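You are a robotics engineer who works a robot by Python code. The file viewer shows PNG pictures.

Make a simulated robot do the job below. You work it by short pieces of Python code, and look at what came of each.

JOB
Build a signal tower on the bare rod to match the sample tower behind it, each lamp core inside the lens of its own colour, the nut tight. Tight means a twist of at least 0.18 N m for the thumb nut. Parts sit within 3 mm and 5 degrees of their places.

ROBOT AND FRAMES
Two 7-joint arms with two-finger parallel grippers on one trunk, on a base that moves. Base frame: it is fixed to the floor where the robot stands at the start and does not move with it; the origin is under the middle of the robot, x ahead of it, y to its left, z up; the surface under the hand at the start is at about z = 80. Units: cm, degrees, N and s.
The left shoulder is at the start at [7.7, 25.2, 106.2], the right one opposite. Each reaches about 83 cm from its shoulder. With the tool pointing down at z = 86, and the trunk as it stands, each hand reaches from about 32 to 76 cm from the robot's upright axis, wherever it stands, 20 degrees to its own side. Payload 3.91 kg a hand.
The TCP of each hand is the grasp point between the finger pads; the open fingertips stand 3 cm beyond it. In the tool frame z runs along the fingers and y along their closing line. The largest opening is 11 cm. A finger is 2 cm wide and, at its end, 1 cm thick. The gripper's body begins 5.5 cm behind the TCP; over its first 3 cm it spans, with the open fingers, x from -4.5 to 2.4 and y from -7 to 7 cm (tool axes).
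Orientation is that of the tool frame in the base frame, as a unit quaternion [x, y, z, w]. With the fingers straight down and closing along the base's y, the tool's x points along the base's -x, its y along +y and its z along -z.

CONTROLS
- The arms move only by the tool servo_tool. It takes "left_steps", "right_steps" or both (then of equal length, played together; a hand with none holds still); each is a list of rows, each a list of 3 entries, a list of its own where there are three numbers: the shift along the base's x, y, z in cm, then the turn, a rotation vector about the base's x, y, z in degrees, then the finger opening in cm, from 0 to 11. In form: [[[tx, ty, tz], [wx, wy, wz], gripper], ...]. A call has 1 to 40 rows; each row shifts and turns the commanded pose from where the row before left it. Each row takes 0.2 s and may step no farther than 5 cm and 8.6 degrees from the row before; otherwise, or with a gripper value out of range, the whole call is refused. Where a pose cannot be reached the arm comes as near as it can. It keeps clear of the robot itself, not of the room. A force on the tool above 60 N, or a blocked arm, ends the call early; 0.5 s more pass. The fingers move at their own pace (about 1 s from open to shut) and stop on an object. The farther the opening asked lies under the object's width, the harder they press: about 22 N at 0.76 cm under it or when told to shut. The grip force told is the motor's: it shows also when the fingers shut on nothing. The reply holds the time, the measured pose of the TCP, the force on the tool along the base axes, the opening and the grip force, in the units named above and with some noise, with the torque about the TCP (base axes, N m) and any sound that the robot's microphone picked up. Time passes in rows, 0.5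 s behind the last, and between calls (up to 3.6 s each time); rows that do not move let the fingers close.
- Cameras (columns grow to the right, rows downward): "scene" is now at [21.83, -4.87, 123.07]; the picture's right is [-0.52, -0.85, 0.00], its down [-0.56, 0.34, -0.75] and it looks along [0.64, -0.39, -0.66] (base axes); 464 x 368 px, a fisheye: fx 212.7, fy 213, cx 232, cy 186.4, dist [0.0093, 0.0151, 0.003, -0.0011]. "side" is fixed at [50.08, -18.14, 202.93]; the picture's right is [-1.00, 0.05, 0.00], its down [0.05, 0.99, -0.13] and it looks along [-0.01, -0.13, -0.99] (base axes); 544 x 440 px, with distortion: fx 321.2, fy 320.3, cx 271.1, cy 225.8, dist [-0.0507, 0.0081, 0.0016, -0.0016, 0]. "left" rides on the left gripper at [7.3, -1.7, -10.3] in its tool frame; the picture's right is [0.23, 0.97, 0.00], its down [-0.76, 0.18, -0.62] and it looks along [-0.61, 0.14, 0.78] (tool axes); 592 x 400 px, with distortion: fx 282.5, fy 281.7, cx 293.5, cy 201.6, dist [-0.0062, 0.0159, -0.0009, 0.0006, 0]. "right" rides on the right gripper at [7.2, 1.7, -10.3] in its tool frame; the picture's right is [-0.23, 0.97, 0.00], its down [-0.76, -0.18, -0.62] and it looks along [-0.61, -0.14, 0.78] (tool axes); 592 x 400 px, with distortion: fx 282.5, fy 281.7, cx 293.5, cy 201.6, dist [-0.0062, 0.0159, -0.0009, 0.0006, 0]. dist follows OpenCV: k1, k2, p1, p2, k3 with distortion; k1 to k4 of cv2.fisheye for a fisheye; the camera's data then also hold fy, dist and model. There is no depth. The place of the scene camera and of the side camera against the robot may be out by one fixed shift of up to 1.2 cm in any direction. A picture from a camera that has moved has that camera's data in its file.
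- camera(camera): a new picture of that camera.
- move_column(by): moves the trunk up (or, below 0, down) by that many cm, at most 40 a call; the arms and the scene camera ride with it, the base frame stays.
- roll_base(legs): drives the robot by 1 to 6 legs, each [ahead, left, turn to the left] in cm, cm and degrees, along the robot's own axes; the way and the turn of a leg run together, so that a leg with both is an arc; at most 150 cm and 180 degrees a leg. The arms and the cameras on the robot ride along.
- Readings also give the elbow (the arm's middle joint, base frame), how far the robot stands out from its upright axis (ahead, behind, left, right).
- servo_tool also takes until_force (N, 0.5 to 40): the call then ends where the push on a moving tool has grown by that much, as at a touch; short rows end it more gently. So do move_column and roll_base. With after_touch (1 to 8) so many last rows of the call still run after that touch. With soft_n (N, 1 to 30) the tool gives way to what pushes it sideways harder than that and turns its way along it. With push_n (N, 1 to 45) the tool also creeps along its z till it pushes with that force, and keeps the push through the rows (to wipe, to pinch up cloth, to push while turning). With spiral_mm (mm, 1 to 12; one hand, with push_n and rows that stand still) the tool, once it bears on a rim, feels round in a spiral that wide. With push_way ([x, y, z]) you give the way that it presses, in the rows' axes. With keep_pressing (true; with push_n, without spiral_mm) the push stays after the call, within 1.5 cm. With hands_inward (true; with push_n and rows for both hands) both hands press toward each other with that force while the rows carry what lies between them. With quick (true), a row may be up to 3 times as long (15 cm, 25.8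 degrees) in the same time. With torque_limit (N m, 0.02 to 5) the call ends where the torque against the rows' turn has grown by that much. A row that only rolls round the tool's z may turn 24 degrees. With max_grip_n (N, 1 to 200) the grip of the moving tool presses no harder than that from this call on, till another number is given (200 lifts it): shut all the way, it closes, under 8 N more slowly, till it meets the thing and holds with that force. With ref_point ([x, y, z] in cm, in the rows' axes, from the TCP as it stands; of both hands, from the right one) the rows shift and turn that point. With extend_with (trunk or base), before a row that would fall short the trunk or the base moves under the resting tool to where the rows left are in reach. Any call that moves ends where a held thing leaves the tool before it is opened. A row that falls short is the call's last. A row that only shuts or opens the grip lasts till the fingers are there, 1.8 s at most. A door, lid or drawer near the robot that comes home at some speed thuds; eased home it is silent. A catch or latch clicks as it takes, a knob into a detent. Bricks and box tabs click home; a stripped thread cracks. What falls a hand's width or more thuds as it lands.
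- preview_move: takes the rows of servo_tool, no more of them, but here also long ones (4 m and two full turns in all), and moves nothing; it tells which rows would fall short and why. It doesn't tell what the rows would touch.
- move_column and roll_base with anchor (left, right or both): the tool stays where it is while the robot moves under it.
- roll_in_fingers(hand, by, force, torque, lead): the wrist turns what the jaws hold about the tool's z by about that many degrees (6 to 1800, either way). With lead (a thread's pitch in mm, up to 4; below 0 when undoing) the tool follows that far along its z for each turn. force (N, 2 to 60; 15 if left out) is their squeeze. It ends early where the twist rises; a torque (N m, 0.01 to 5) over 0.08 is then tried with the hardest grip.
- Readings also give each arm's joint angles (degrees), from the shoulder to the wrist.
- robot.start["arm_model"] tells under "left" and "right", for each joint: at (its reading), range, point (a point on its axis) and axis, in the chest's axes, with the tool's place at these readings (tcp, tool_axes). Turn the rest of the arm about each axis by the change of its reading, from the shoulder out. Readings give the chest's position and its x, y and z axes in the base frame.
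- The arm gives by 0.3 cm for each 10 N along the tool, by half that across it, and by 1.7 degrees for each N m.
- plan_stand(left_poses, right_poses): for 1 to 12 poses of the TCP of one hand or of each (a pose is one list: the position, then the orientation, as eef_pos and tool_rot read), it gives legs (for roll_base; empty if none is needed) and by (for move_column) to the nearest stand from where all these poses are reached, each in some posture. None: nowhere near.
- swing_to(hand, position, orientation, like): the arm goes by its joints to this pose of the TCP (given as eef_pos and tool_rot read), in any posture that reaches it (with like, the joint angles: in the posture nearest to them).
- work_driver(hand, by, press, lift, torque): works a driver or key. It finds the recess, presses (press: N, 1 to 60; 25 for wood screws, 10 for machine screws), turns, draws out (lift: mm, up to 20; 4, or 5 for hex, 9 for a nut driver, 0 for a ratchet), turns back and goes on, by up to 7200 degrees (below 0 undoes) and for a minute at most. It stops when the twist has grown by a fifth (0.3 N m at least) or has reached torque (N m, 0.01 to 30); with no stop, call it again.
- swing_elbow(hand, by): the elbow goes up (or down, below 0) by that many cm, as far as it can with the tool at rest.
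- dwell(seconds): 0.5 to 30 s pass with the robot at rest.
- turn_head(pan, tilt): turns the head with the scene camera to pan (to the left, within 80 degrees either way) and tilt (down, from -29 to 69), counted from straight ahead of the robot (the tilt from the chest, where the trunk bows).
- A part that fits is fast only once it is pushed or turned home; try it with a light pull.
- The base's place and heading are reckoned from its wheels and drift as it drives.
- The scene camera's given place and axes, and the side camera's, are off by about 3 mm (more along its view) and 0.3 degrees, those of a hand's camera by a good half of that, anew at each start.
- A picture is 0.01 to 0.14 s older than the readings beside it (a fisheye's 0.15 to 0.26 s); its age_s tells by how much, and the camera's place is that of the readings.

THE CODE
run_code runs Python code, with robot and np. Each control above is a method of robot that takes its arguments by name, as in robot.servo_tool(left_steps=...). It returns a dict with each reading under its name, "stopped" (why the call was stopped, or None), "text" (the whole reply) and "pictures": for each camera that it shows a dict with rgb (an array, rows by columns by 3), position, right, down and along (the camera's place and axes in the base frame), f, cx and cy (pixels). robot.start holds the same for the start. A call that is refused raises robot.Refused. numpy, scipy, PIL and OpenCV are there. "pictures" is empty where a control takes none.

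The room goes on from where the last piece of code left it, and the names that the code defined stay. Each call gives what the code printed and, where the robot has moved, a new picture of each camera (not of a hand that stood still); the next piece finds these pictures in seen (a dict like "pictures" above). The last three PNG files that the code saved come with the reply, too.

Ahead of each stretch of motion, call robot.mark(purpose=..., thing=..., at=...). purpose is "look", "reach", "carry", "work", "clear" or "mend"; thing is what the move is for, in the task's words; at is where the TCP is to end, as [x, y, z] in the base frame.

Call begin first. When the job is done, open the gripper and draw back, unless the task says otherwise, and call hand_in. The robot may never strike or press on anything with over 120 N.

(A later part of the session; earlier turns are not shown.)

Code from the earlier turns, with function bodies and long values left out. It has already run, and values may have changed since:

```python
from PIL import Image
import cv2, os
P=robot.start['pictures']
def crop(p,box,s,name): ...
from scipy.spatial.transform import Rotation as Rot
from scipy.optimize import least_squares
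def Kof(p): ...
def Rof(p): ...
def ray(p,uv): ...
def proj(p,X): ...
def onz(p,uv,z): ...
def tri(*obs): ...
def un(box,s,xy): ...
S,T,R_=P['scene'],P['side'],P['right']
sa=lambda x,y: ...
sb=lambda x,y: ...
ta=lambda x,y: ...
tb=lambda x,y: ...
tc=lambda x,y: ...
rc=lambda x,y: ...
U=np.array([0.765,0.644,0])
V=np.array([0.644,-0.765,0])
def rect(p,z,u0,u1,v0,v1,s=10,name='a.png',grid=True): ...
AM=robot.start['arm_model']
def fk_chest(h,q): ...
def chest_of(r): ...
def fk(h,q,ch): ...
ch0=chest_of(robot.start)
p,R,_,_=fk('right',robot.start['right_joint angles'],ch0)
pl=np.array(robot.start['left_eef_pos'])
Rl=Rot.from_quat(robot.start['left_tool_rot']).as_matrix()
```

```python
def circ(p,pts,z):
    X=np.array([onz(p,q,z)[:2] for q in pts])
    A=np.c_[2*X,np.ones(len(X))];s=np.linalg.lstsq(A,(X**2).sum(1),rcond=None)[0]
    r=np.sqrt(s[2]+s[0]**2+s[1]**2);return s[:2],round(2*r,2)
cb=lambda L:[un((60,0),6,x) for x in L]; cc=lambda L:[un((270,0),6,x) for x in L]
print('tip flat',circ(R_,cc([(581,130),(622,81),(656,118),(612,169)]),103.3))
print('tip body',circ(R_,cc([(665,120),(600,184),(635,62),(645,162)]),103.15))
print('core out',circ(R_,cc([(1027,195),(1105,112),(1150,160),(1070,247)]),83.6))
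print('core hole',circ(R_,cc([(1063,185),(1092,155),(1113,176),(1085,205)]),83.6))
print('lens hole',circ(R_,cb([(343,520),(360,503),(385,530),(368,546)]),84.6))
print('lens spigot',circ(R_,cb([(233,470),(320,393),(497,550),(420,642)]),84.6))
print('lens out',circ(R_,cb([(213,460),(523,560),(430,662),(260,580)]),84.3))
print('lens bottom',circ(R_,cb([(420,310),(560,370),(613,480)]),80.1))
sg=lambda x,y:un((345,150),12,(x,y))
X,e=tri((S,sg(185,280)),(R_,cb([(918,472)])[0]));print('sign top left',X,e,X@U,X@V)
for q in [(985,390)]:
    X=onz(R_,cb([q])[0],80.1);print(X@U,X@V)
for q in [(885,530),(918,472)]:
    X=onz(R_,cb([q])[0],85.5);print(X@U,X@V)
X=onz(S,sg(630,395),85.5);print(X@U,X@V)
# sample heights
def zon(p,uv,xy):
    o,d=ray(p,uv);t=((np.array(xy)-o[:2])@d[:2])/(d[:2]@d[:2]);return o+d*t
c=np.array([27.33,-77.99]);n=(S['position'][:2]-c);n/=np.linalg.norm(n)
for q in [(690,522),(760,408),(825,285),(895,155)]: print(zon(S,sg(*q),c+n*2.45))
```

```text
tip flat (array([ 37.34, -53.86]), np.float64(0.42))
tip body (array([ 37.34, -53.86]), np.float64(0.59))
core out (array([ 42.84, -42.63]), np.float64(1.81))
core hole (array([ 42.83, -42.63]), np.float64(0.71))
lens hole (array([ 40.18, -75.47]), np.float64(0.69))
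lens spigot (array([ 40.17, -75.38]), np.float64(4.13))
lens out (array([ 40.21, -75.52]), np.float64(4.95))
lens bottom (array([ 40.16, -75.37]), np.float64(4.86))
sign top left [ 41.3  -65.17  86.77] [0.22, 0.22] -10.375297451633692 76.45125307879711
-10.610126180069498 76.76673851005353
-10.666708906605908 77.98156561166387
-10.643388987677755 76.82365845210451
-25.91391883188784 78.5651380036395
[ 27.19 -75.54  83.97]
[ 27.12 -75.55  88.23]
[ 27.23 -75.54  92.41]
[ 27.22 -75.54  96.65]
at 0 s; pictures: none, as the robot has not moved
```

```python
def toolR(yaw,tilt):
    # camera on top; yaw = heading of the fingers (deg), tilt from straight down
    a,t=np.radians(yaw),np.radians(tilt);h=np.array([np.cos(a),np.sin(a),0]);k=np.array([0,0,1.])
    z=np.sin(t)*h-np.cos(t)*k;x=np.cos(t)*h+np.sin(t)*k
    return np.array([x,np.cross(z,x),z]).T
def ik(h,p,R,ch,q0,w=0.02,qref=None):
    lo,hi=np.array(AM[h]['range']).T;q0=np.clip(np.array(q0,float),lo+.5,hi-.5);qref=q0 if qref is None else np.array(qref,float)
    mid=(lo+hi)/2;half=(hi-lo)/2
    def f(q):
        a,B,_,_=fk(h,q,ch)
        return np.r_[(a-p)*3,Rot.from_matrix(B@R.T).as_rotvec()*120,w*(q-qref)*.1,.5*((q-mid)/half)**6]
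    s=least_squares(f,q0,bounds=(lo,hi));r=f(s.x)
    return s.x,np.linalg.norm(r[:3])/3,np.degrees(np.linalg.norm(r[3:6])/120)
def margin(h,q):
    lo,hi=np.array(AM[h]['range']).T;return np.minimum(q-lo,hi-q).min()
# robot frame = (v-vb, u-ub)
chR=(np.array([6.27,0,107.27]),ch0[1])
def pose(u,v,z,yaw,tilt,ub,vb,g=1.3):
    R=toolR(yaw,tilt);return np.array([v-vb,u-ub,z])-g*R[:,2],R
def test(ub,vb,L):
    for n,h,u,v,z,yaw,tilt in L:
        p,R=pose(u,v,z,yaw,tilt,ub,vb)
        seed={'right':[20,60,10,90,-70,50,0],'left':[20,60,-10,90,70,50,0]}[h]
        best=None
        for sd in (seed,[seed[0],seed[1],seed[2],seed[3],-seed[4],-seed[5],0]):
            q,e,er=ik(h,p,R,chR,sd)
            if best is None or e+er/3+abs(q[6])/500<best[3]: best=(q,e,er,e+er/3+abs(q[6])/500)
        q,e,er,_=best;_,_,pts,_=fk(h,q,chR)
        print(f'{n:10s}{h:6s}',np.round(q).astype(int),f'e {e:.1f} {er:.1f} m {margin(h,q):.0f} elbow u,v,z',np.array([pts[3][1]+ub,pts[3][0]+vb,pts[3][2]]).round())
L=[('ycore','left',54,44.8,83,10,45),('rcore','left',47.5,71.4,82.6,0,45),('glens','left',25.7,54.9,82.7,-20,45),
('rodhi','left',-5.9,65.2,108,-45,45),('rodlo','left',-5.9,65.2,87,-45,45),
('ylens','right',-26.3,54.9,83,20,45),('bcore','right',-31,63.3,82.6,0,45),('blens','right',-22.4,64,82.7,15,45),('rlens','right',-17.8,83.6,83.2,0,25),
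('gcore','right',-12.9,46.4,82.6,30,30),('cap','right',-14.8,66.6,81,30,30),('nut','right',-15.1,51.7,82,30,0),
('rodhi','right',-5.9,65.2,108,25,45),('rodlo','right',-5.9,65.2,87,25,45),('rodnut','right',-5.9,65.2,105,25,0)]
for ub,vb in[(8,10),(8,15)]:
    print(ub,vb);test(ub,vb,L)
```

```text
8 10
ycore     left   [ 27 129 -52 144 -25 -38 -37] e 1.5 0.7 m 0 elbow u,v,z [ 60.  22. 125.]
rcore     left   [-20 128  19 108  32 -26 -82] e 0.0 0.0 m 19 elbow u,v,z [ 59.  37. 117.]
glens     left   [  75   57  -61  144   27  -77 -121] e 0.3 0.1 m 0 elbow u,v,z [60. 33. 92.]
rodhi     left   [ 132    5  -73   89 -110   73   42] e 0.0 0.0 m 28 elbow u,v,z [ 33.  51. 113.]
rodlo     left   [ 112    8  -87   96 -133   61   51] e 0.0 0.0 m 31 elbow u,v,z [ 35.  51. 101.]
ylens     right  [  14   59   14  138 -127   63   16] e 0.0 0.0 m 6 elbow u,v,z [-46.  16.  90.]
bcore     right  [  40   64  -12  125 -140   66   40] e 0.0 0.0 m 19 elbow u,v,z [-47.  23.  92.]
blens     right  [  51   57  -21  126 -137   68   29] e 0.0 0.0 m 18 elbow u,v,z [-44.  27.  89.]
rlens     right  [ 106   30  -67   65 -123   76   32] e 0.0 0.0 m 39 elbow u,v,z [-31.  47.  99.]
gcore     right  [ 106   69  -89  144 -126   66   50] e 4.4 2.4 m 0 elbow u,v,z [-47.  32. 102.]
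cap       right  [  77   48  -45  112 -124   78   19] e 0.0 0.0 m 32 elbow u,v,z [-41.  36.  91.]
nut       right  [109  56 -82 127 -98  92  40] e 0.0 0.0 m 17 elbow u,v,z [-43.  39. 102.]
rodhi     right  [ 122   43  -59  118 -110   87   46] e 0.0 0.0 m 26 elbow u,v,z [-38.  44. 108.]
rodlo     right  [  83   43  -54  125 -140   77   42] e 0.0 0.0 m 19 elbow u,v,z [-38.  39.  91.]
rodnut    right  [148  27 -95  82 -68  99  31] e 0.0 0.0 m 16 elbow u,v,z [-29.  46. 119.]
8 15
ycore     left   [ 27 131 -66 144 -47 -40 -23] e 3.4 1.8 m 0 elbow u,v,z [ 60.  26. 126.]
rcore     left   [-11 127   9 118  21 -29 -72] e 0.0 0.0 m 20 elbow u,v,z [ 60.  39. 119.]
glens     left   [  61   52  -51  144   24  -79 -128] e 4.7 1.3 m 0 elbow u,v,z [58. 35. 88.]
rodhi     left   [ 133    6  -73   99 -111   76   51] e 0.0 0.0 m 29 elbow u,v,z [ 34.  56. 113.]
rodlo     left   [ 113    8  -89  106 -137   66   60] e 0.0 0.0 m 27 elbow u,v,z [ 35.  56. 101.]
ylens     right  [  -6   59   29  144 -126   58   16] e 0.7 0.4 m 0 elbow u,v,z [-47.  15.  92.]
bcore     right  [ -11   93   23  134 -147   49   69] e 0.0 0.0 m 10 elbow u,v,z [-50.  27. 106.]
blens     right  [  37   58  -10  135 -139   70   30] e 0.0 0.0 m 9 elbow u,v,z [-45.  27.  88.]
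rlens     right  [ 102   37  -65   82 -124   80   40] e 0.0 0.0 m 35 elbow u,v,z [-35.  50.  97.]
gcore     right  [ 106   71  -93  144 -126   63   49] e 8.6 4.6 m 0 elbow u,v,z [-48.  36. 102.]
cap       right  [  71   53  -42  123 -125   80   24] e 0.0 0.0 m 21 elbow u,v,z [-42.  38.  91.]
nut       right  [106  59 -81 137 -99  93  47] e 0.0 0.0 m 7 elbow u,v,z [-44.  42. 101.]
rodhi     right  [ 125   46  -59  127 -106   89   54] e 0.0 0.0 m 17 elbow u,v,z [-39.  48. 109.]
rodlo     right  [  81   46  -54  135 -142   81   47] e 0.0 0.0 m 9 elbow u,v,z [-39.  43.  91.]
rodnut    right  [148  31 -92  95 -67  99  40] e 0.0 0.0 m 16 elbow u,v,z [-32.  50. 119.]
at 0 s; pictures: none, as the robot has not moved
```

```python
for ub,vb in[(0,0),(6,0),(6,4)]:
    print(ub,vb);test(ub,vb,L)
```

```text
0 0
ycore     left   [ 19 127 -37 123 -18 -21 -36] e 0.0 0.0 m 20 elbow u,v,z [ 53.  14. 124.]
rcore     left   [  89   55  -52   74 -122   50   16] e 0.0 0.0 m 42 elbow u,v,z [51. 26. 96.]
glens     left   [  65   58  -39  125 -137   65   34] e 0.0 0.0 m 19 elbow u,v,z [52. 20. 91.]
rodhi     left   [ 128   11  -69   76 -105   70   21] e 0.0 0.0 m 34 elbow u,v,z [ 29.  41. 111.]
rodlo     left   [ 108   15  -78   84 -123   55   26] e 0.0 0.0 m 38 elbow u,v,z [31. 40. 99.]
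ylens     right  [  58   53  -28  125 -137   69   27] e 0.0 0.0 m 19 elbow u,v,z [-51.  19.  88.]
bcore     right  [  80   53  -52  108 -144   68   49] e 0.0 0.0 m 20 elbow u,v,z [-51.  25.  93.]
blens     right  [  82   45  -52  106 -141   66   36] e 0.0 0.0 m 23 elbow u,v,z [-47.  28.  91.]
rlens     right  [ 116   -1  -71   11 -116   62   13] e 2.9 1.7 m 9 elbow u,v,z [-22.  41. 104.]
gcore     right  [  87   45  -64  133 -131   86   47] e 0.0 0.0 m 11 elbow u,v,z [-47.  30.  93.]
cap       right  [  94   31  -59   87 -124   74   17] e 0.0 0.0 m 40 elbow u,v,z [-40.  35.  93.]
nut       right  [115  35 -87 102 -96  90  36] e 0.0 0.0 m 25 elbow u,v,z [-42.  37. 103.]
rodhi     right  [ 123   24  -62   92 -118   83   38] e 0.0 0.0 m 32 elbow u,v,z [-36.  40. 108.]
rodlo     right  [ 101   28  -70   98 -137   68   43] e 0.0 0.0 m 27 elbow u,v,z [-38.  37.  96.]
rodnut    right  [ 144   -4 -101   30  -69  102    9] e 0.0 0.0 m 13 elbow u,v,z [-20.  39. 118.]
6 0
ycore     left   [ 17 125 -30 132  -1 -31 -52] e 0.0 0.0 m 12 elbow u,v,z [ 59.  15. 123.]
rcore     left   [  91   53  -57   81 -129   52   28] e 0.0 0.0 m 35 elbow u,v,z [56. 27. 96.]
glens     left   [  75   52  -52  126 -144   70   43] e 0.0 0.0 m 18 elbow u,v,z [56. 25. 91.]
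rodhi     left   [ 131    2  -73   67 -105   68   22] e 0.0 0.0 m 25 elbow u,v,z [ 30.  41. 112.]
rodlo     left   [ 112    6  -83   75 -122   52   30] e 0.0 0.0 m 29 elbow u,v,z [ 32.  41. 100.]
ylens     right  [  49   58  -17  121 -129   64   18] e 0.0 0.0 m 23 elbow u,v,z [-47.  16.  89.]
bcore     right  [  71   56  -39  105 -140   64   38] e 0.0 0.0 m 24 elbow u,v,z [-46.  22.  92.]
blens     right  [  74   49  -40  105 -136   64   26] e 0.0 0.0 m 28 elbow u,v,z [-43.  25.  90.]
rlens     right  [ 116    4  -66   11 -117   62    7] e 2.5 1.5 m 9 elbow u,v,z [-19.  41. 104.]
gcore     right  [  75   53  -49  135 -127   84   37] e 0.0 0.0 m 9 elbow u,v,z [-44.  24.  91.]
cap       right  [  90   36  -53   87 -122   74   10] e 0.0 0.0 m 41 elbow u,v,z [-37.  33.  93.]
nut       right  [113  44 -85 104 -97  90  30] e 0.0 0.0 m 25 elbow u,v,z [-40.  34. 102.]
rodhi     right  [ 120   31  -58   95 -116   84   33] e 0.0 0.0 m 31 elbow u,v,z [-34.  38. 107.]
rodlo     right  [  94   34  -60  102 -136   69   34] e 0.0 0.0 m 28 elbow u,v,z [-36.  34.  94.]
rodnut    right  [ 145    8 -102   43  -68  101   10] e 0.0 0.0 m 14 elbow u,v,z [-21.  39. 119.]
6 4
ycore     left   [ 25 126 -41 137  -9 -33 -48] e 0.0 0.0 m 7 elbow u,v,z [ 59.  17. 124.]
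rcore     left   [  82   58  -50   92 -132   55   32] e 0.0 0.0 m 32 elbow u,v,z [58. 28. 95.]
glens     left   [-33 130  40 134  25 -47 -84] e 0.0 0.0 m 10 elbow u,v,z [ 55.  34. 114.]
rodhi     left   [ 130    5  -72   79 -108   70   30] e 0.0 0.0 m 28 elbow u,v,z [ 31.  45. 112.]
rodlo     left   [ 111    9  -84   86 -127   56   38] e 0.0 0.0 m 32 elbow u,v,z [ 33.  45. 100.]
ylens     right  [  38   60   -9  129 -130   64   20] e 0.0 0.0 m 15 elbow u,v,z [-48.  17.  90.]
bcore     right  [  62   60  -31  114 -141   66   40] e 0.0 0.0 m 23 elbow u,v,z [-47.  23.  92.]
blens     right  [  67   52  -35  114 -138   67   29] e 0.0 0.0 m 26 elbow u,v,z [-44.  26.  89.]
rlens     right  [ 113   13  -70   31 -118   68   18] e 0.0 0.0 m 29 elbow u,v,z [-24.  45. 102.]
gcore     right  [  72   56  -48  142 -129   86   41] e 0.0 0.0 m 2 elbow u,v,z [-45.  27.  92.]
cap       right  [  86   41  -51   98 -123   76   15] e 0.0 0.0 m 39 elbow u,v,z [-39.  35.  92.]
nut       right  [112  48 -85 114 -97  91  35] e 0.0 0.0 m 24 elbow u,v,z [-42.  36. 102.]
rodhi     right  [ 121   35  -59  105 -114   85   39] e 0.0 0.0 m 30 elbow u,v,z [-36.  41. 107.]
rodlo     right  [  91   37  -59  111 -138   72   39] e 0.0 0.0 m 26 elbow u,v,z [-37.  37.  93.]
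rodnut    right  [146  16 -99  61 -69  99  20] e 0.0 0.0 m 16 elbow u,v,z [-25.  42. 119.]
at 0 s; pictures: none, as the robot has not moved
```

```python
import time
last=robot.start
def st(r,hs=('left','right')):
    print('t',r['t'],'stopped:',r['stopped'])
    for h in hs:
        if h+'_eef_pos' in r:
            print(h,'p',np.array(r[h+'_eef_pos']),'F',r[h+'_contact_force'],'T',r[h+'_torque'],'gap',r[h+'_finger_gap'],'grip',r[h+'_grasp_force'],'q',np.round(r[h+'_joint angles']).astype(int),'elb',r[h+'_elbow'])
rows=[[[0,0,d],[0,0,0],11] for d in (1.5,3,3,1.5)]
pv=robot.preview_move(right_steps=rows);print(pv['text'])
robot.mark(purpose='reach',thing='signal tower parts on the bench',at=[43,-58,113.3])
r=robot.servo_tool(right_steps=rows);st(r);print(r['text'])
if r['stopped'] is None and r['right_eef_pos'][2]>112:
    robot.mark(purpose='reach',thing='yellow lamp core',at=[53.5,-23.7,106.7])
    r=robot.roll_base(legs=[[5.5,0,-50]]);print(r['text'])
    r=robot.turn_head(pan=3,tilt=41);st(r)
last=r
```

```text
every row is in reach
t 1.3 stopped: None
left p [ 47.5   23.75 106.69] F [0.5, 0.1, -0.5] T [0.03, -0.05, -0.03] gap 11.01 grip 0.0 q [ 133   45  -69  104  105 -115   63] elb [32.47, 47.17, 112.15]
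right p [ 42.89 -58.13 113.14] F [-0.1, 0.6, -0.1] T [-0.01, 0.03, -0.03] gap 10.99 grip 0.0 q [  22  121   19   74  119 -104   -4] elb [13.75, -53.1, 123.41]
t: 1.3
left_eef_pos: [47.5, 23.75, 106.69]
left_tool_rot: [-0.001, 1.0, 0.0, 0.0]
left_contact_force: [0.5, 0.1, -0.5]
left_torque: [0.03, -0.05, -0.03]
left_finger_gap: 11.01
left_grasp_force: 0.0
left_joint angles: [132.8, 45.3, -69.4, 103.6, 105.1, -115.2, 63.0]
left_elbow: [32.47, 47.17, 112.15]
right_eef_pos: [42.89, -58.13, 113.14]
right_tool_rot: [-0.001, 1.0, 0.001, 0.0]
right_contact_force: [-0.1, 0.6, -0.1]
right_torque: [-0.01, 0.03, -0.03]
right_finger_gap: 10.99
right_grasp_force: 0.0
right_joint angles: [21.8, 121.3, 18.6, 74.0, 118.6, -103.5, -4.5]
right_elbow: [13.75, -53.1, 123.41]
right joints allow a turn about the tool's z of: [190.0, -170.0]
trunk travel left (down, up): [-32.5, 18.9]
robot x, y, heading: [-0.3, 0.13, 0.1]
stands out: [52.5, 31.2, 54.5, 65.1]
chest position: [5.97, 0.06, 107.27]
chest axes: [[0.8457, 0.0, -0.5336], [0.0, 1.0, 0.0001], [0.5336, 0.0, 0.8457]]
head pan, tilt: [-31.5, 41.1]
t: 4.2
left_eef_pos: [54.45, -21.24, 106.64]
left_tool_rot: [0.403, 0.915, 0.0, 0.0]
left_contact_force: [-0.9, -0.3, -0.2]
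left_torque: [-0.01, 0.02, 0.05]
left_finger_gap: 11.01
left_grasp_force: 0.0
left_joint angles: [132.8, 45.3, -69.4, 103.6, 105.1, -115.2, 63.0]
left_elbow: [61.45, 5.47, 111.88]
right_eef_pos: [-8.96, -73.18, 113.04]
right_tool_rot: [0.403, 0.915, 0.0, -0.001]
right_contact_force: [0.7, -0.1, -0.7]
right_torque: [-0.03, 0.01, -0.01]
right_finger_gap: 10.99
right_grasp_force: 0.1
right_joint angles: [21.8, 121.3, 18.6, 74.0, 118.6, -103.5, -4.5]
right_elbow: [-25.15, -48.35, 123.61]
trunk travel left (down, up): [-32.5, 18.9]
robot x, y, heading: [5.27, -2.31, -47.4]
stands out: [52.5, 31.1, 54.4, 65.1]
chest position: [8.93, -6.63, 107.22]
chest axes: [[0.5713, -0.6235, -0.5337], [0.7374, 0.6755, 0.0001], [0.3605, -0.3936, 0.8456]]
head pan, tilt: [-31.5, 41.1]
t 5.6 stopped: None
left p [ 54.45 -21.24 106.64] F [0.4, -0.3, 0.6] T [-0.03, 0.0, -0.01] gap 11.01 grip 0.0 q [ 133   45  -69  104  105 -115   63] elb [61.45, 5.47, 111.88]
right p [ -8.97 -73.16 113.06] F [-0.6, 0.9, 0.1] T [-0.05, -0.01, 0.0] gap 10.99 grip 0.1 q [  22  121   19   74  119 -104   -4] elb [-25.16, -48.02, 123.47]
at 6 s; pictures: scene, right, left, side
```

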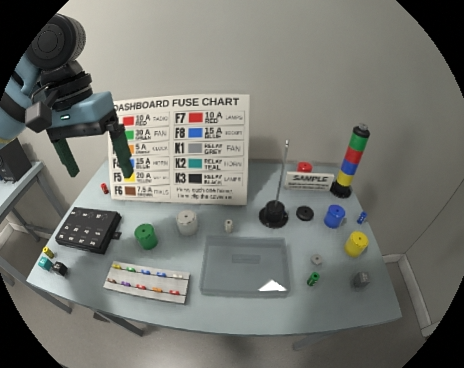

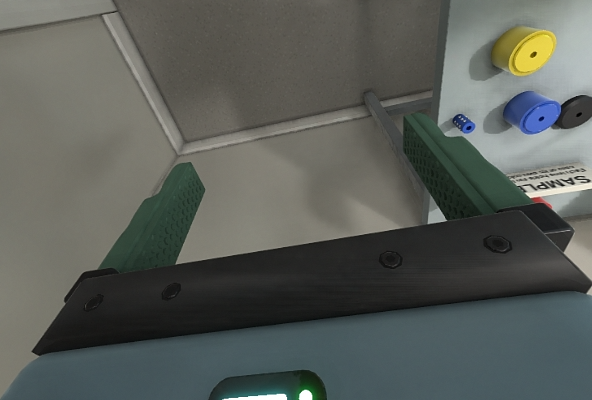

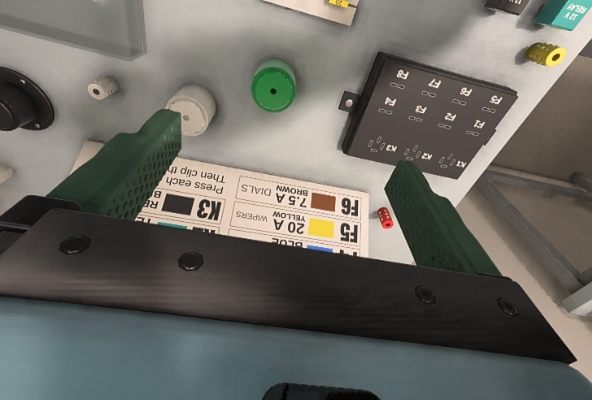

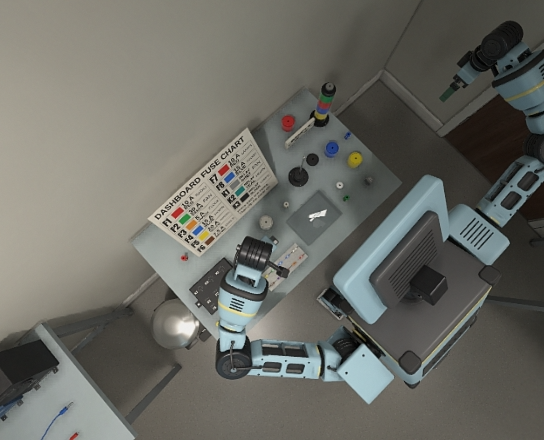

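```python
P1={k:dict(v) for k,v in seen.items()}
crop(P1['scene'],(250,115,400,305),7,'a.png')
crop(P1['scene'],(20,165,250,310),6,'b.png')
crop(P1['left'],(230,0,592,250),4,'c.png')
```

```text
at 6 s; pictures: a.png, b.png, c.png
```

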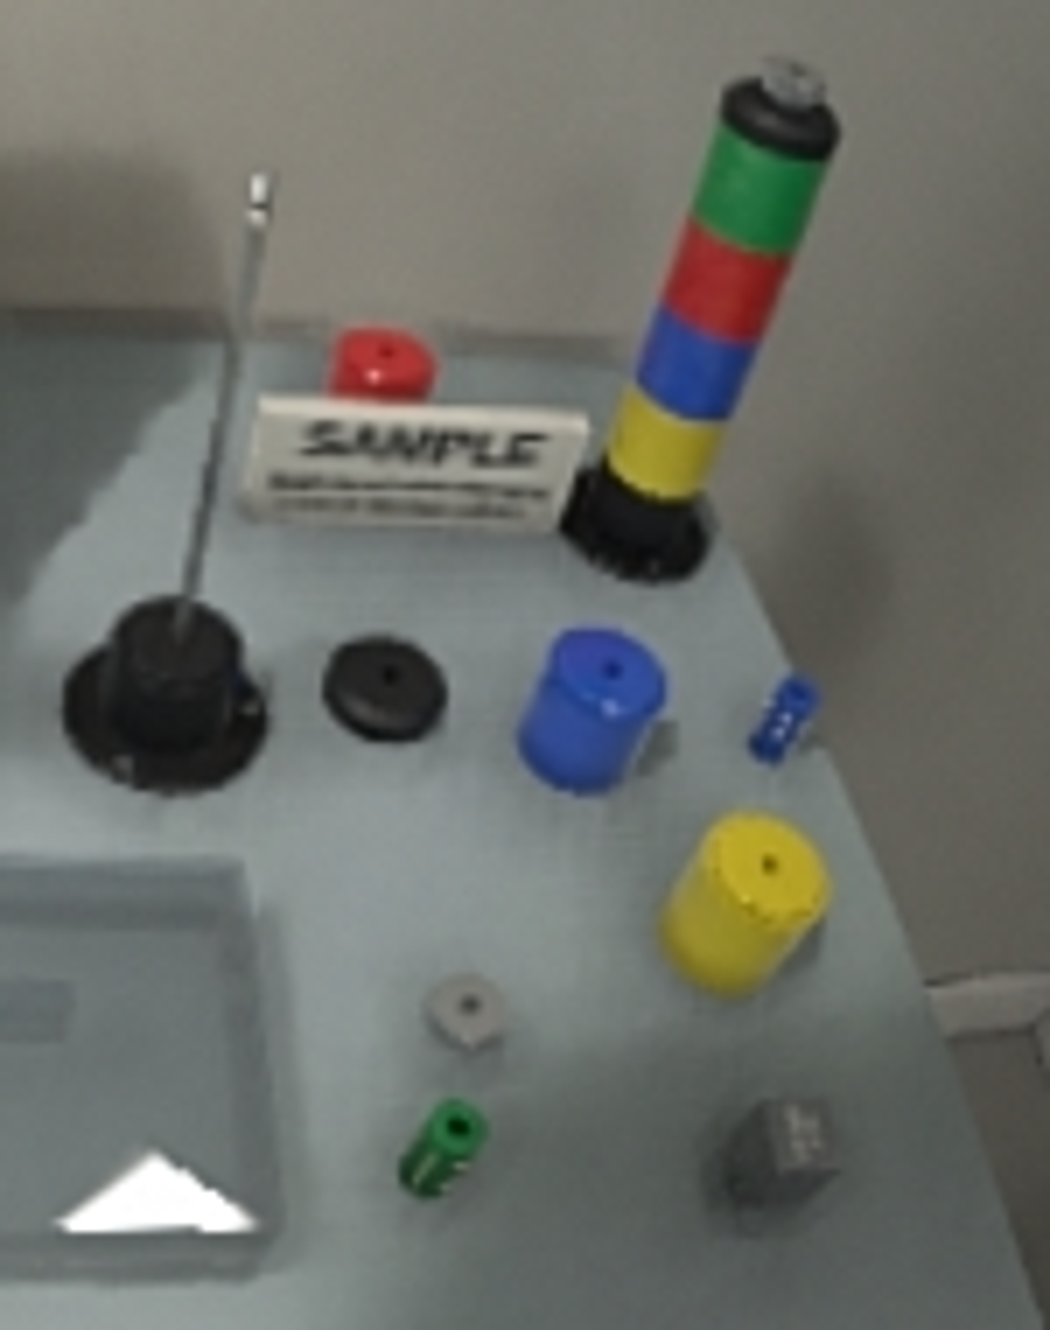

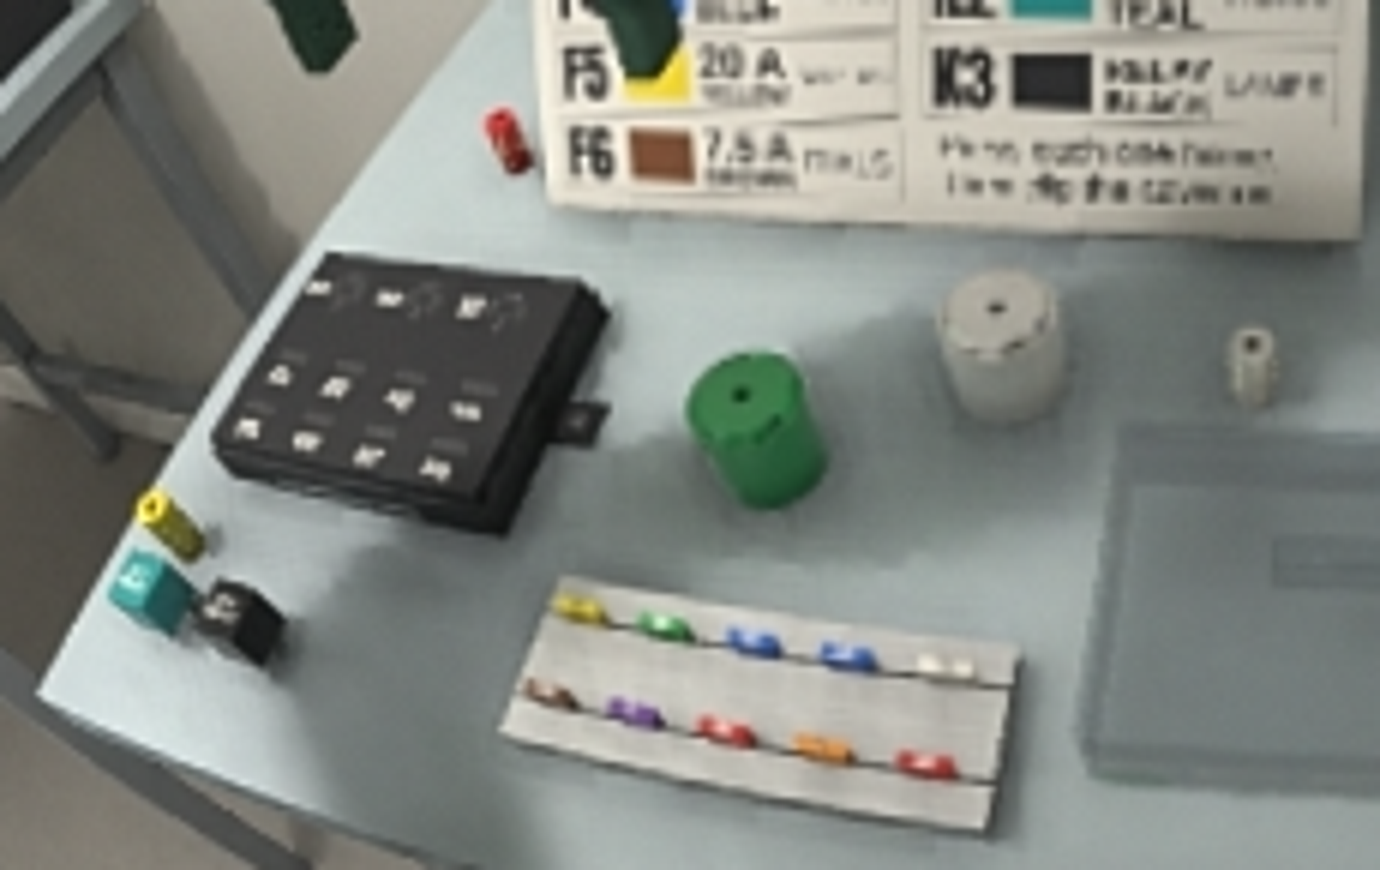

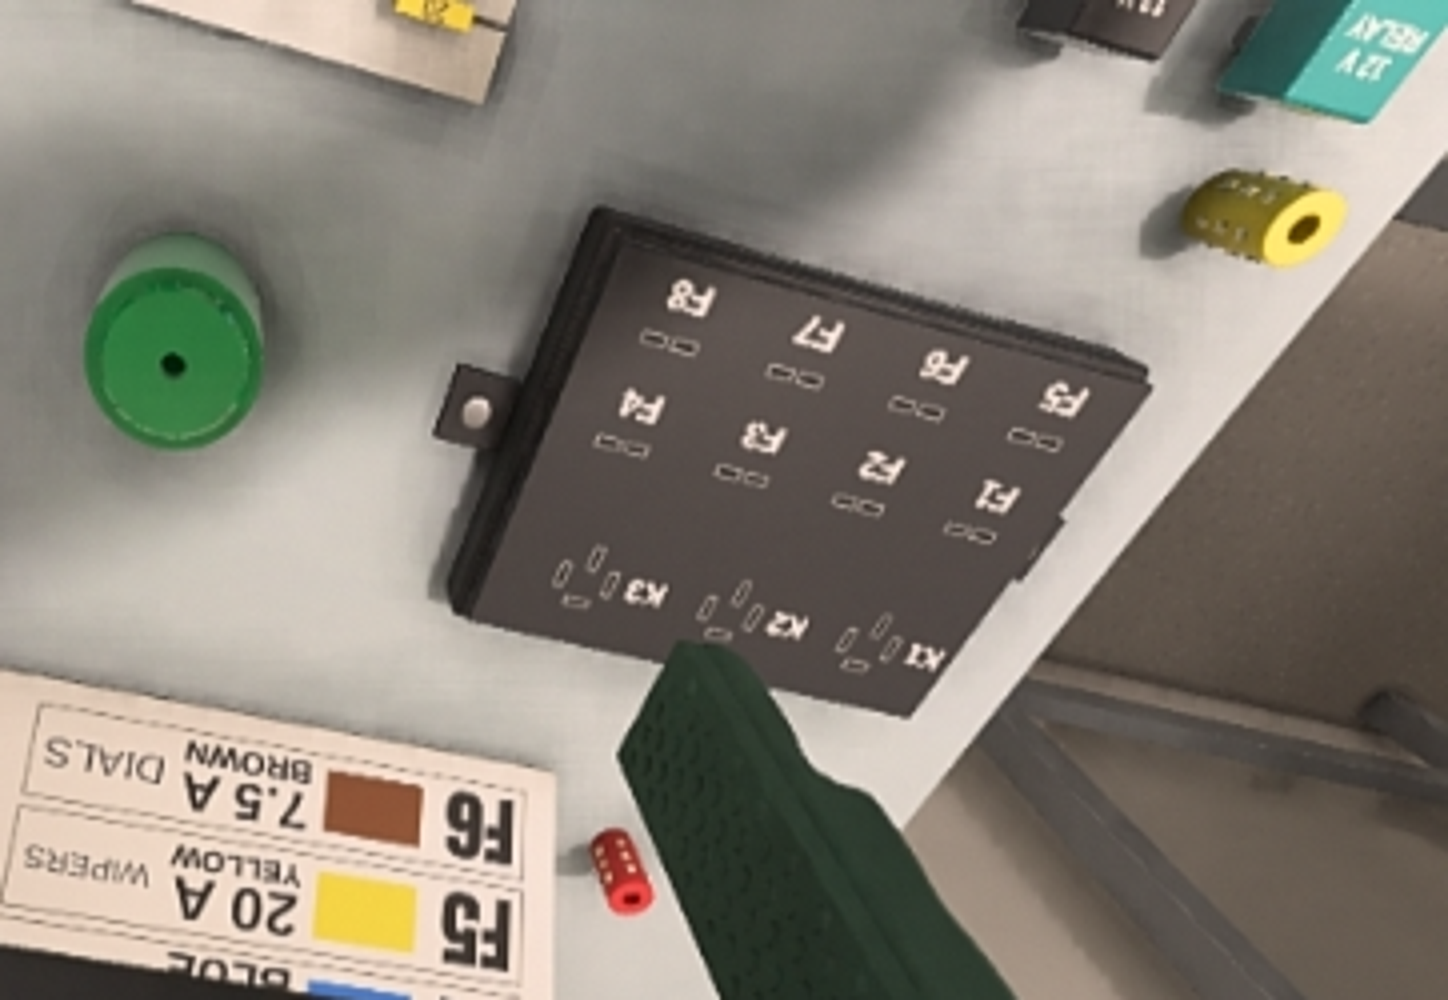

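```python
crop(P1['right'],(420,0,592,220),6,'a.png')
crop(P1['left'],(0,0,300,200),5,'b.png')
crop(P1['side'],(270,75,400,225),8,'c.png')
```

```text
at 6 s; pictures: a.png, b.png, c.png
```

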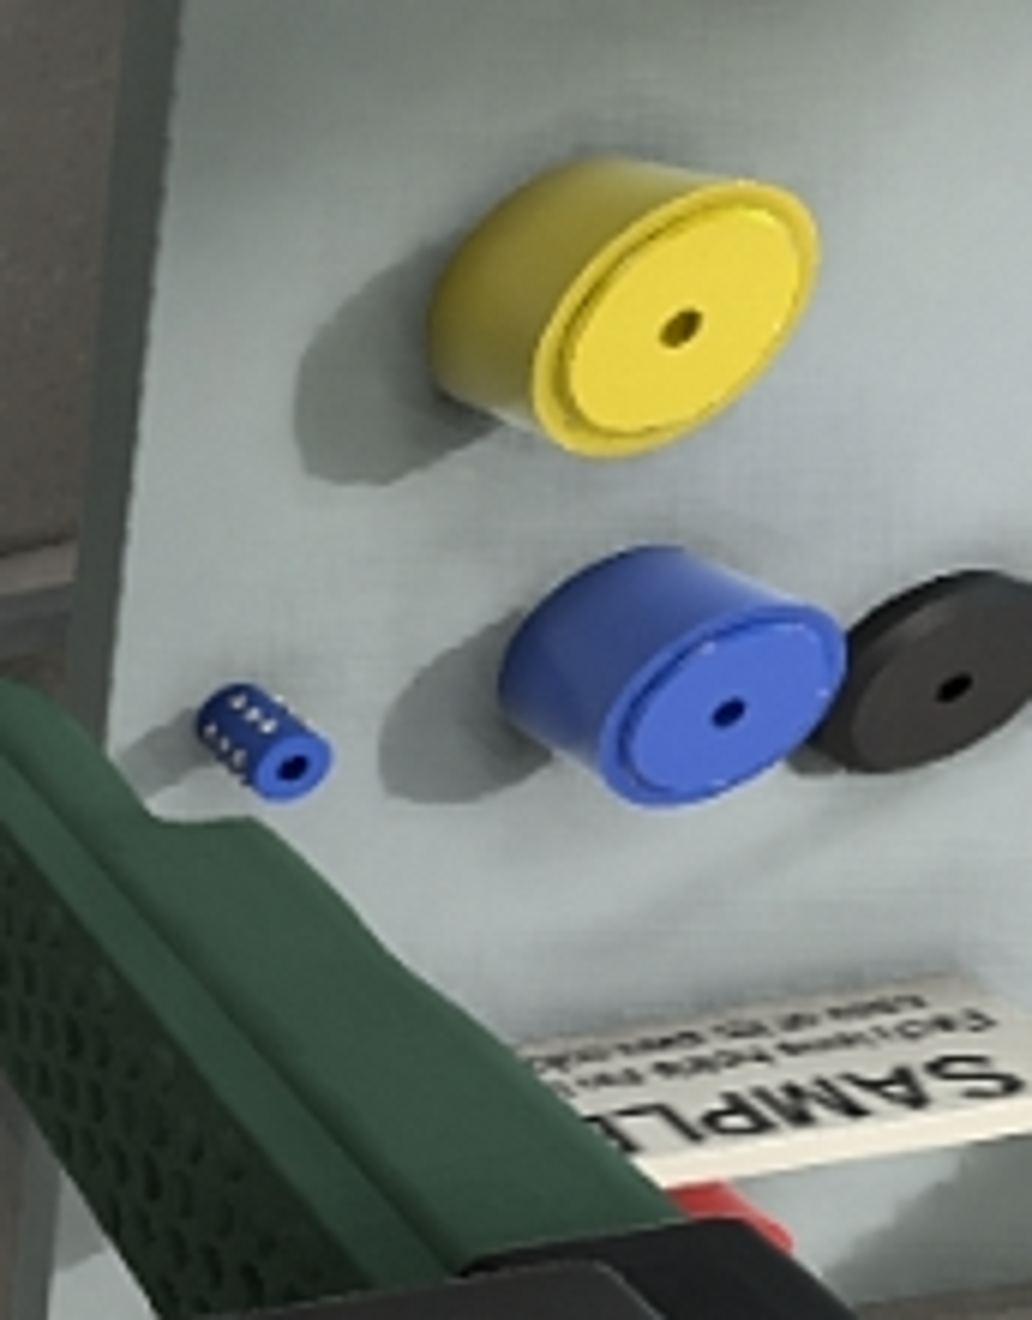

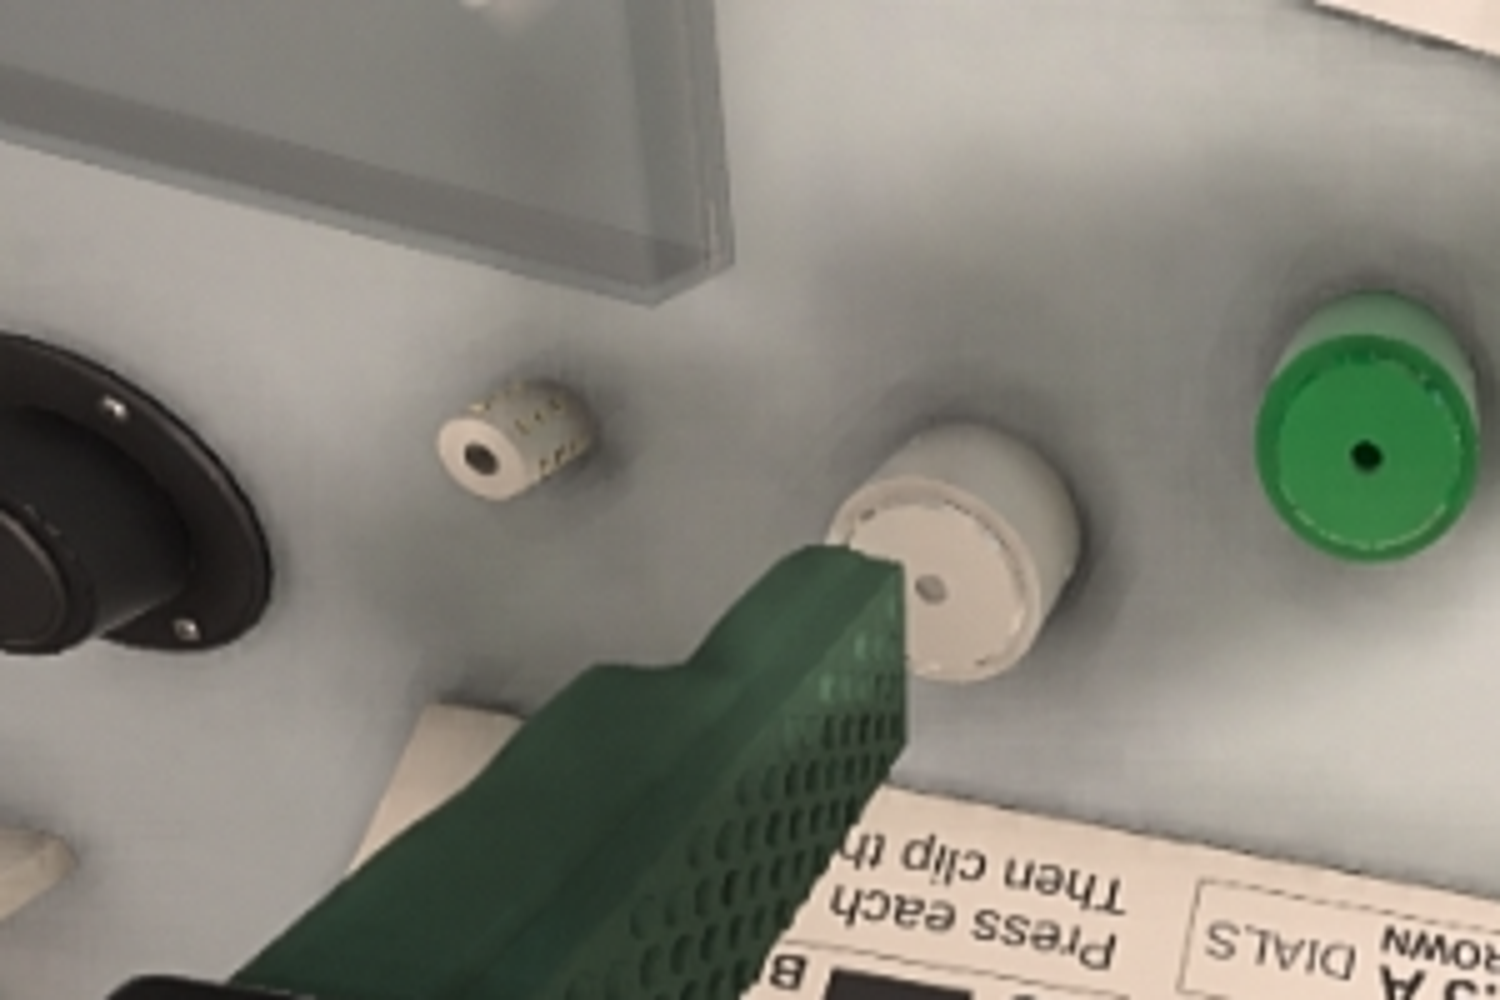

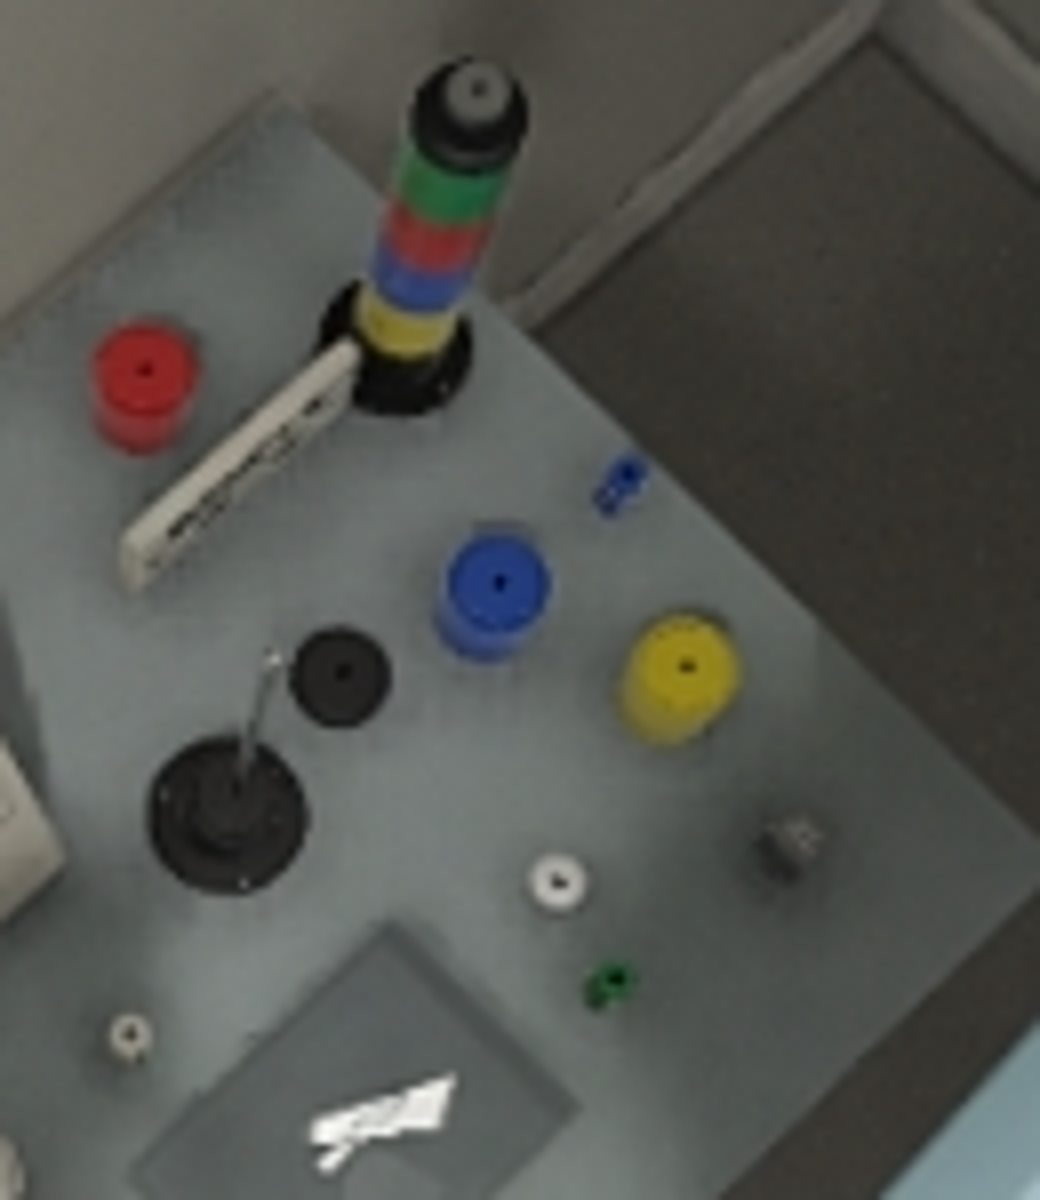

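```python
PICS={};OBS=[]
def addpic(name,p,cam,epoch=1): PICS[name]=dict(p=dict(p),cam=cam,epoch=epoch)
def addobs(pic,box,s,d,sig=0.35):
    for k,xy in d.items(): OBS.append((pic,k,np.array(un(box,s,xy)),sig))
addpic('S0',S,'scene0',0);addpic('R0',R_,'right',0);addpic('T',T,'side',0)
addpic('S1',P1['scene'],'scene1');addpic('L1',P1['left'],'left');addpic('R1',P1['right'],'right')
addobs('S0',(200,110),5,dict(glens=(169,447),wlens=(366,417),wcore=(548,476),rod=(868,157),cap=(856,497),blens=(993,511),ylens=(1080,649),rlens=(864,301),samp=(1151,158)))
addobs('S0',(90,120),6,dict(rcore=(590,210),ycore=(216,495)),.5)
addobs('R0',(270,0),6,dict(rod=(618,125),wcore=(1088,180)),.2);addobs('R0',(60,0),6,dict(rlens=(364,524)),.2);addobs('R0',(0,0),2,dict(wlens=(1025,201)),.3)
addobs('T',(270,75),8,dict(samp=(479,90),rlens=(145,370),bcore=(629,471),blens=(500,582),ylens=(687,666),cap=(342,671),rod=(273,659),nut=(558,882),gcore=(617,977),wcore=(130,1034)))
addobs('T',(230,80),6,dict(glens=(163,1019),wlens=(215,851)));addobs('T',(120,200),6,dict(rcore=(381,348),ycore=(592,745)))
addobs('S1',(250,115),7,dict(samp=(794,70),rod=(261,178),rlens=(386,352),cap=(389,676),blens=(612,669),bcore=(799,690),ylens=(769,863),nut=(469,1004),gcore=(458,1126)))
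addobs('S1',(20,165),6,dict(rcore=(499,119),ycore=(151,506),glens=(740,395),wlens=(997,307),wcore=(1252,344)))
addobs('L1',(230,0),4,dict(ycore=(1303,229),rcore=(632,899)),.25);addobs('L1',(0,0),5,dict(wcore=(481,458),wlens=(930,589),glens=(1366,456)),.2)
addobs('R1',(420,0),6,dict(ylens=(680,328),blens=(728,712),bcore=(292,767),cap=(953,688)),.2)
PT={};CAM={};DR=np.zeros(3)
def fixed(p,cam,epoch=1,c6=None,dr=None,n6=None):
    c6=CAM.get(cam,np.zeros(6)) if c6 is None else c6;dr=DR if dr is None else dr
    if n6 is not None:c6=c6+n6
    q=dict(p);R=Rof(p);pos=np.array(p['position'])+R@c6[:3];R=R@Rot.from_rotvec(np.radians(c6[3:])).as_matrix()
    if epoch==0:
        D=Rot.from_euler('z',dr[2],degrees=True).as_matrix();pos=D@pos+[dr[0],dr[1],0];R=D@R
    q.update(position=pos,right=R[:,0],down=R[:,1],along=R[:,2]);return q
SAME=[['glens','wlens','blens','ylens','rlens'],['wcore','rcore','ycore','bcore','gcore']]
EXTRA=[]
def BA(verbose=True):
    global DR
    names=sorted({o[1] for o in OBS});cams=sorted({v['cam'] for v in PICS.values()});hp=[k for k,v in PICS.items() if v['cam'] in('left','right')]
    for n in names:
        if n not in PT:
            ob=[(fixed(PICS[o[0]]['p'],PICS[o[0]]['cam'],PICS[o[0]]['epoch']),o[2]) for o in OBS if o[1]==n]
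            PT[n]=tri(*ob)[0] if len(ob)>1 else onz(*ob[0],82)
    x0=np.r_[np.concatenate([PT[n] for n in names]),np.concatenate([CAM.get(c,np.zeros(6)) for c in cams]),DR,np.zeros(6*len(hp))]
    by={k:[o for o in OBS if o[0]==k] for k in PICS}
    def unp(x):
        a=3*len(names);b=a+6*len(cams)
        return dict(zip(names,x[:a].reshape(-1,3))),dict(zip(cams,x[a:b].reshape(-1,6))),x[b:b+3],dict(zip(hp,x[b+3:].reshape(-1,6)))
    def f(x,det=False):
        pt,cm,dr,nz=unp(x);out=[];D={}
        for k,v in PICS.items():
            if not by[k]:continue
            q=fixed(v['p'],v['cam'],v['epoch'],cm[v['cam']],dr,nz.get(k))
            e=proj(q,[pt[o[1]] for o in by[k]])-np.array([o[2] for o in by[k]]);D[k]=e
            out.append((e/np.array([o[3] for o in by[k]])[:,None]).ravel())
        if det:return D
        for c in cams: out.append(cm[c]/(np.array([.12,.12,.2,.15,.15,.15]) if c in('left','right') else np.array([.7,.7,.8,.3,.3,.3])))
        out.append(dr/[1,1,1.])
        for k in hp: out.append(nz[k]/np.array([.02,.02,.02,.05,.05,.05]))
        for g in SAME:
            z=np.array([pt[n][2] for n in g if n in pt]);out.append((z-z.mean())/.02)
        for e in EXTRA: out.append(np.atleast_1d(e(pt,cm)))
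        return np.concatenate(out)
    s=least_squares(f,x0);pt,cm,DR,nz=unp(s.x);PT.update(pt);CAM.update(cm)
    sd=np.sqrt(np.diag(np.linalg.pinv(s.jac.T@s.jac)))
    if verbose:
        for i,n in enumerate(names):print(f'{n:7s}',PT[n],'sd',sd[3*i:3*i+3],'u,v',round(PT[n]@U,1),round(PT[n]@V,1))
        for c in cams:print(c,CAM[c])
        print('drift',DR,'chi2',round(2*s.cost,1),'dof',len(s.fun)-len(x0),{k:round(float(np.abs(e).max()),2) for k,e in f(s.x,True).items()})
BA()
S1=fixed(P1['scene'],'scene1');L1=fixed(P1['left'],'left');Tf=fixed(T,'side',0)
lc=lambda x,y:un((230,0),4,(x,y));s1b=lambda x,y:un((20,165),6,(x,y))
X,e=tri((L1,lc(1372,40)),(Tf,tb(655,768)),(S1,s1b(133,575)));print('teal top',X,e,X@U,X@V)
for q in[(1368,122),(1284,100)]:Y=onz(L1,lc(*q),X[2]);print(Y@U,Y@V)
X,e=tri((L1,lc(1152,385)),(S1,s1b(212,440)));print('box',X,e,X@U,X@V)
X,e=tri((L1,un((0,0),5,(115,408))),(Tf,un((270,75),8,(244,882))));print('screw',X,e)
```

```text
bcore   [ 18.8  -69.02  83.7 ] sd [0.14 0.17 0.18] u,v -30.1 64.9
blens   [ 25.65 -63.09  84.82] sd [0.14 0.16 0.17] u,v -21.0 64.8
cap     [ 33.06 -59.8   81.56] sd [0.15 0.17 0.2 ] u,v -13.2 67.0
gcore   [ 20.91 -43.68  83.7 ] sd [0.14 0.15 0.18] u,v -12.1 46.9
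glens   [ 55.16 -24.43  84.82] sd [0.16 0.13 0.17] u,v 26.5 54.2
nut     [ 23.02 -48.92  81.74] sd [0.15 0.25 0.38] u,v -13.9 52.2
rcore   [ 82.55 -22.08  83.7 ] sd [0.26 0.16 0.18] u,v 48.9 70.1
rlens   [ 42.45 -74.25  84.82] sd [0.17 0.21 0.17] u,v -15.3 84.1
rod     [ 38.93 -52.79 103.31] sd [0.14 0.14 0.15] u,v -4.2 65.5
samp    [ 29.41 -77.36 103.74] sd [0.16 0.26 0.19] u,v -27.3 78.1
wcore   [ 44.07 -41.42  83.7 ] sd [0.14 0.14 0.17] u,v 7.0 60.1
wlens   [ 51.82 -34.69  84.82] sd [0.15 0.14 0.17] u,v 17.3 59.9
ycore   [69.61  1.96 83.7 ] sd [0.21 0.2  0.18] u,v 54.5 43.3
ylens   [ 16.84 -58.7   84.82] sd [0.13 0.15 0.17] u,v -24.9 55.7
left [ 0.03  0.03  0.12 -0.02  0.   -0.04]
right [-0.01 -0.01 -0.13 -0.07  0.05 -0.08]
scene0 [ 0.54 -0.08  0.18 -0.27  0.14 -0.07]
scene1 [ 0.39 -0.08  0.11 -0.13  0.15  0.02]
side [ 0.19 -0.48  0.66 -0.03  0.13 -0.03]
drift [ 0.03 -0.13  1.75] chi2 23.6 dof 72 {'S0': 0.54, 'R0': 0.08, 'T': 0.27, 'S1': 0.3, 'L1': 0.07, 'R1': 0.05}
teal top [65.71  3.31 84.14] [0.13, 0.06, 0.08] 52.39691135133696 39.78458885063769
53.621272053500206 41.06895682565608
51.289695231100026 41.17842604633555
box [72.44 -1.49 82.83] [0.08, 0.08] 54.45752761331533 47.79412276911555
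screw [ 38.24 -49.4   81.08] [0.06, 0.06]
at 6 s; pictures: none, as the robot has not moved
```

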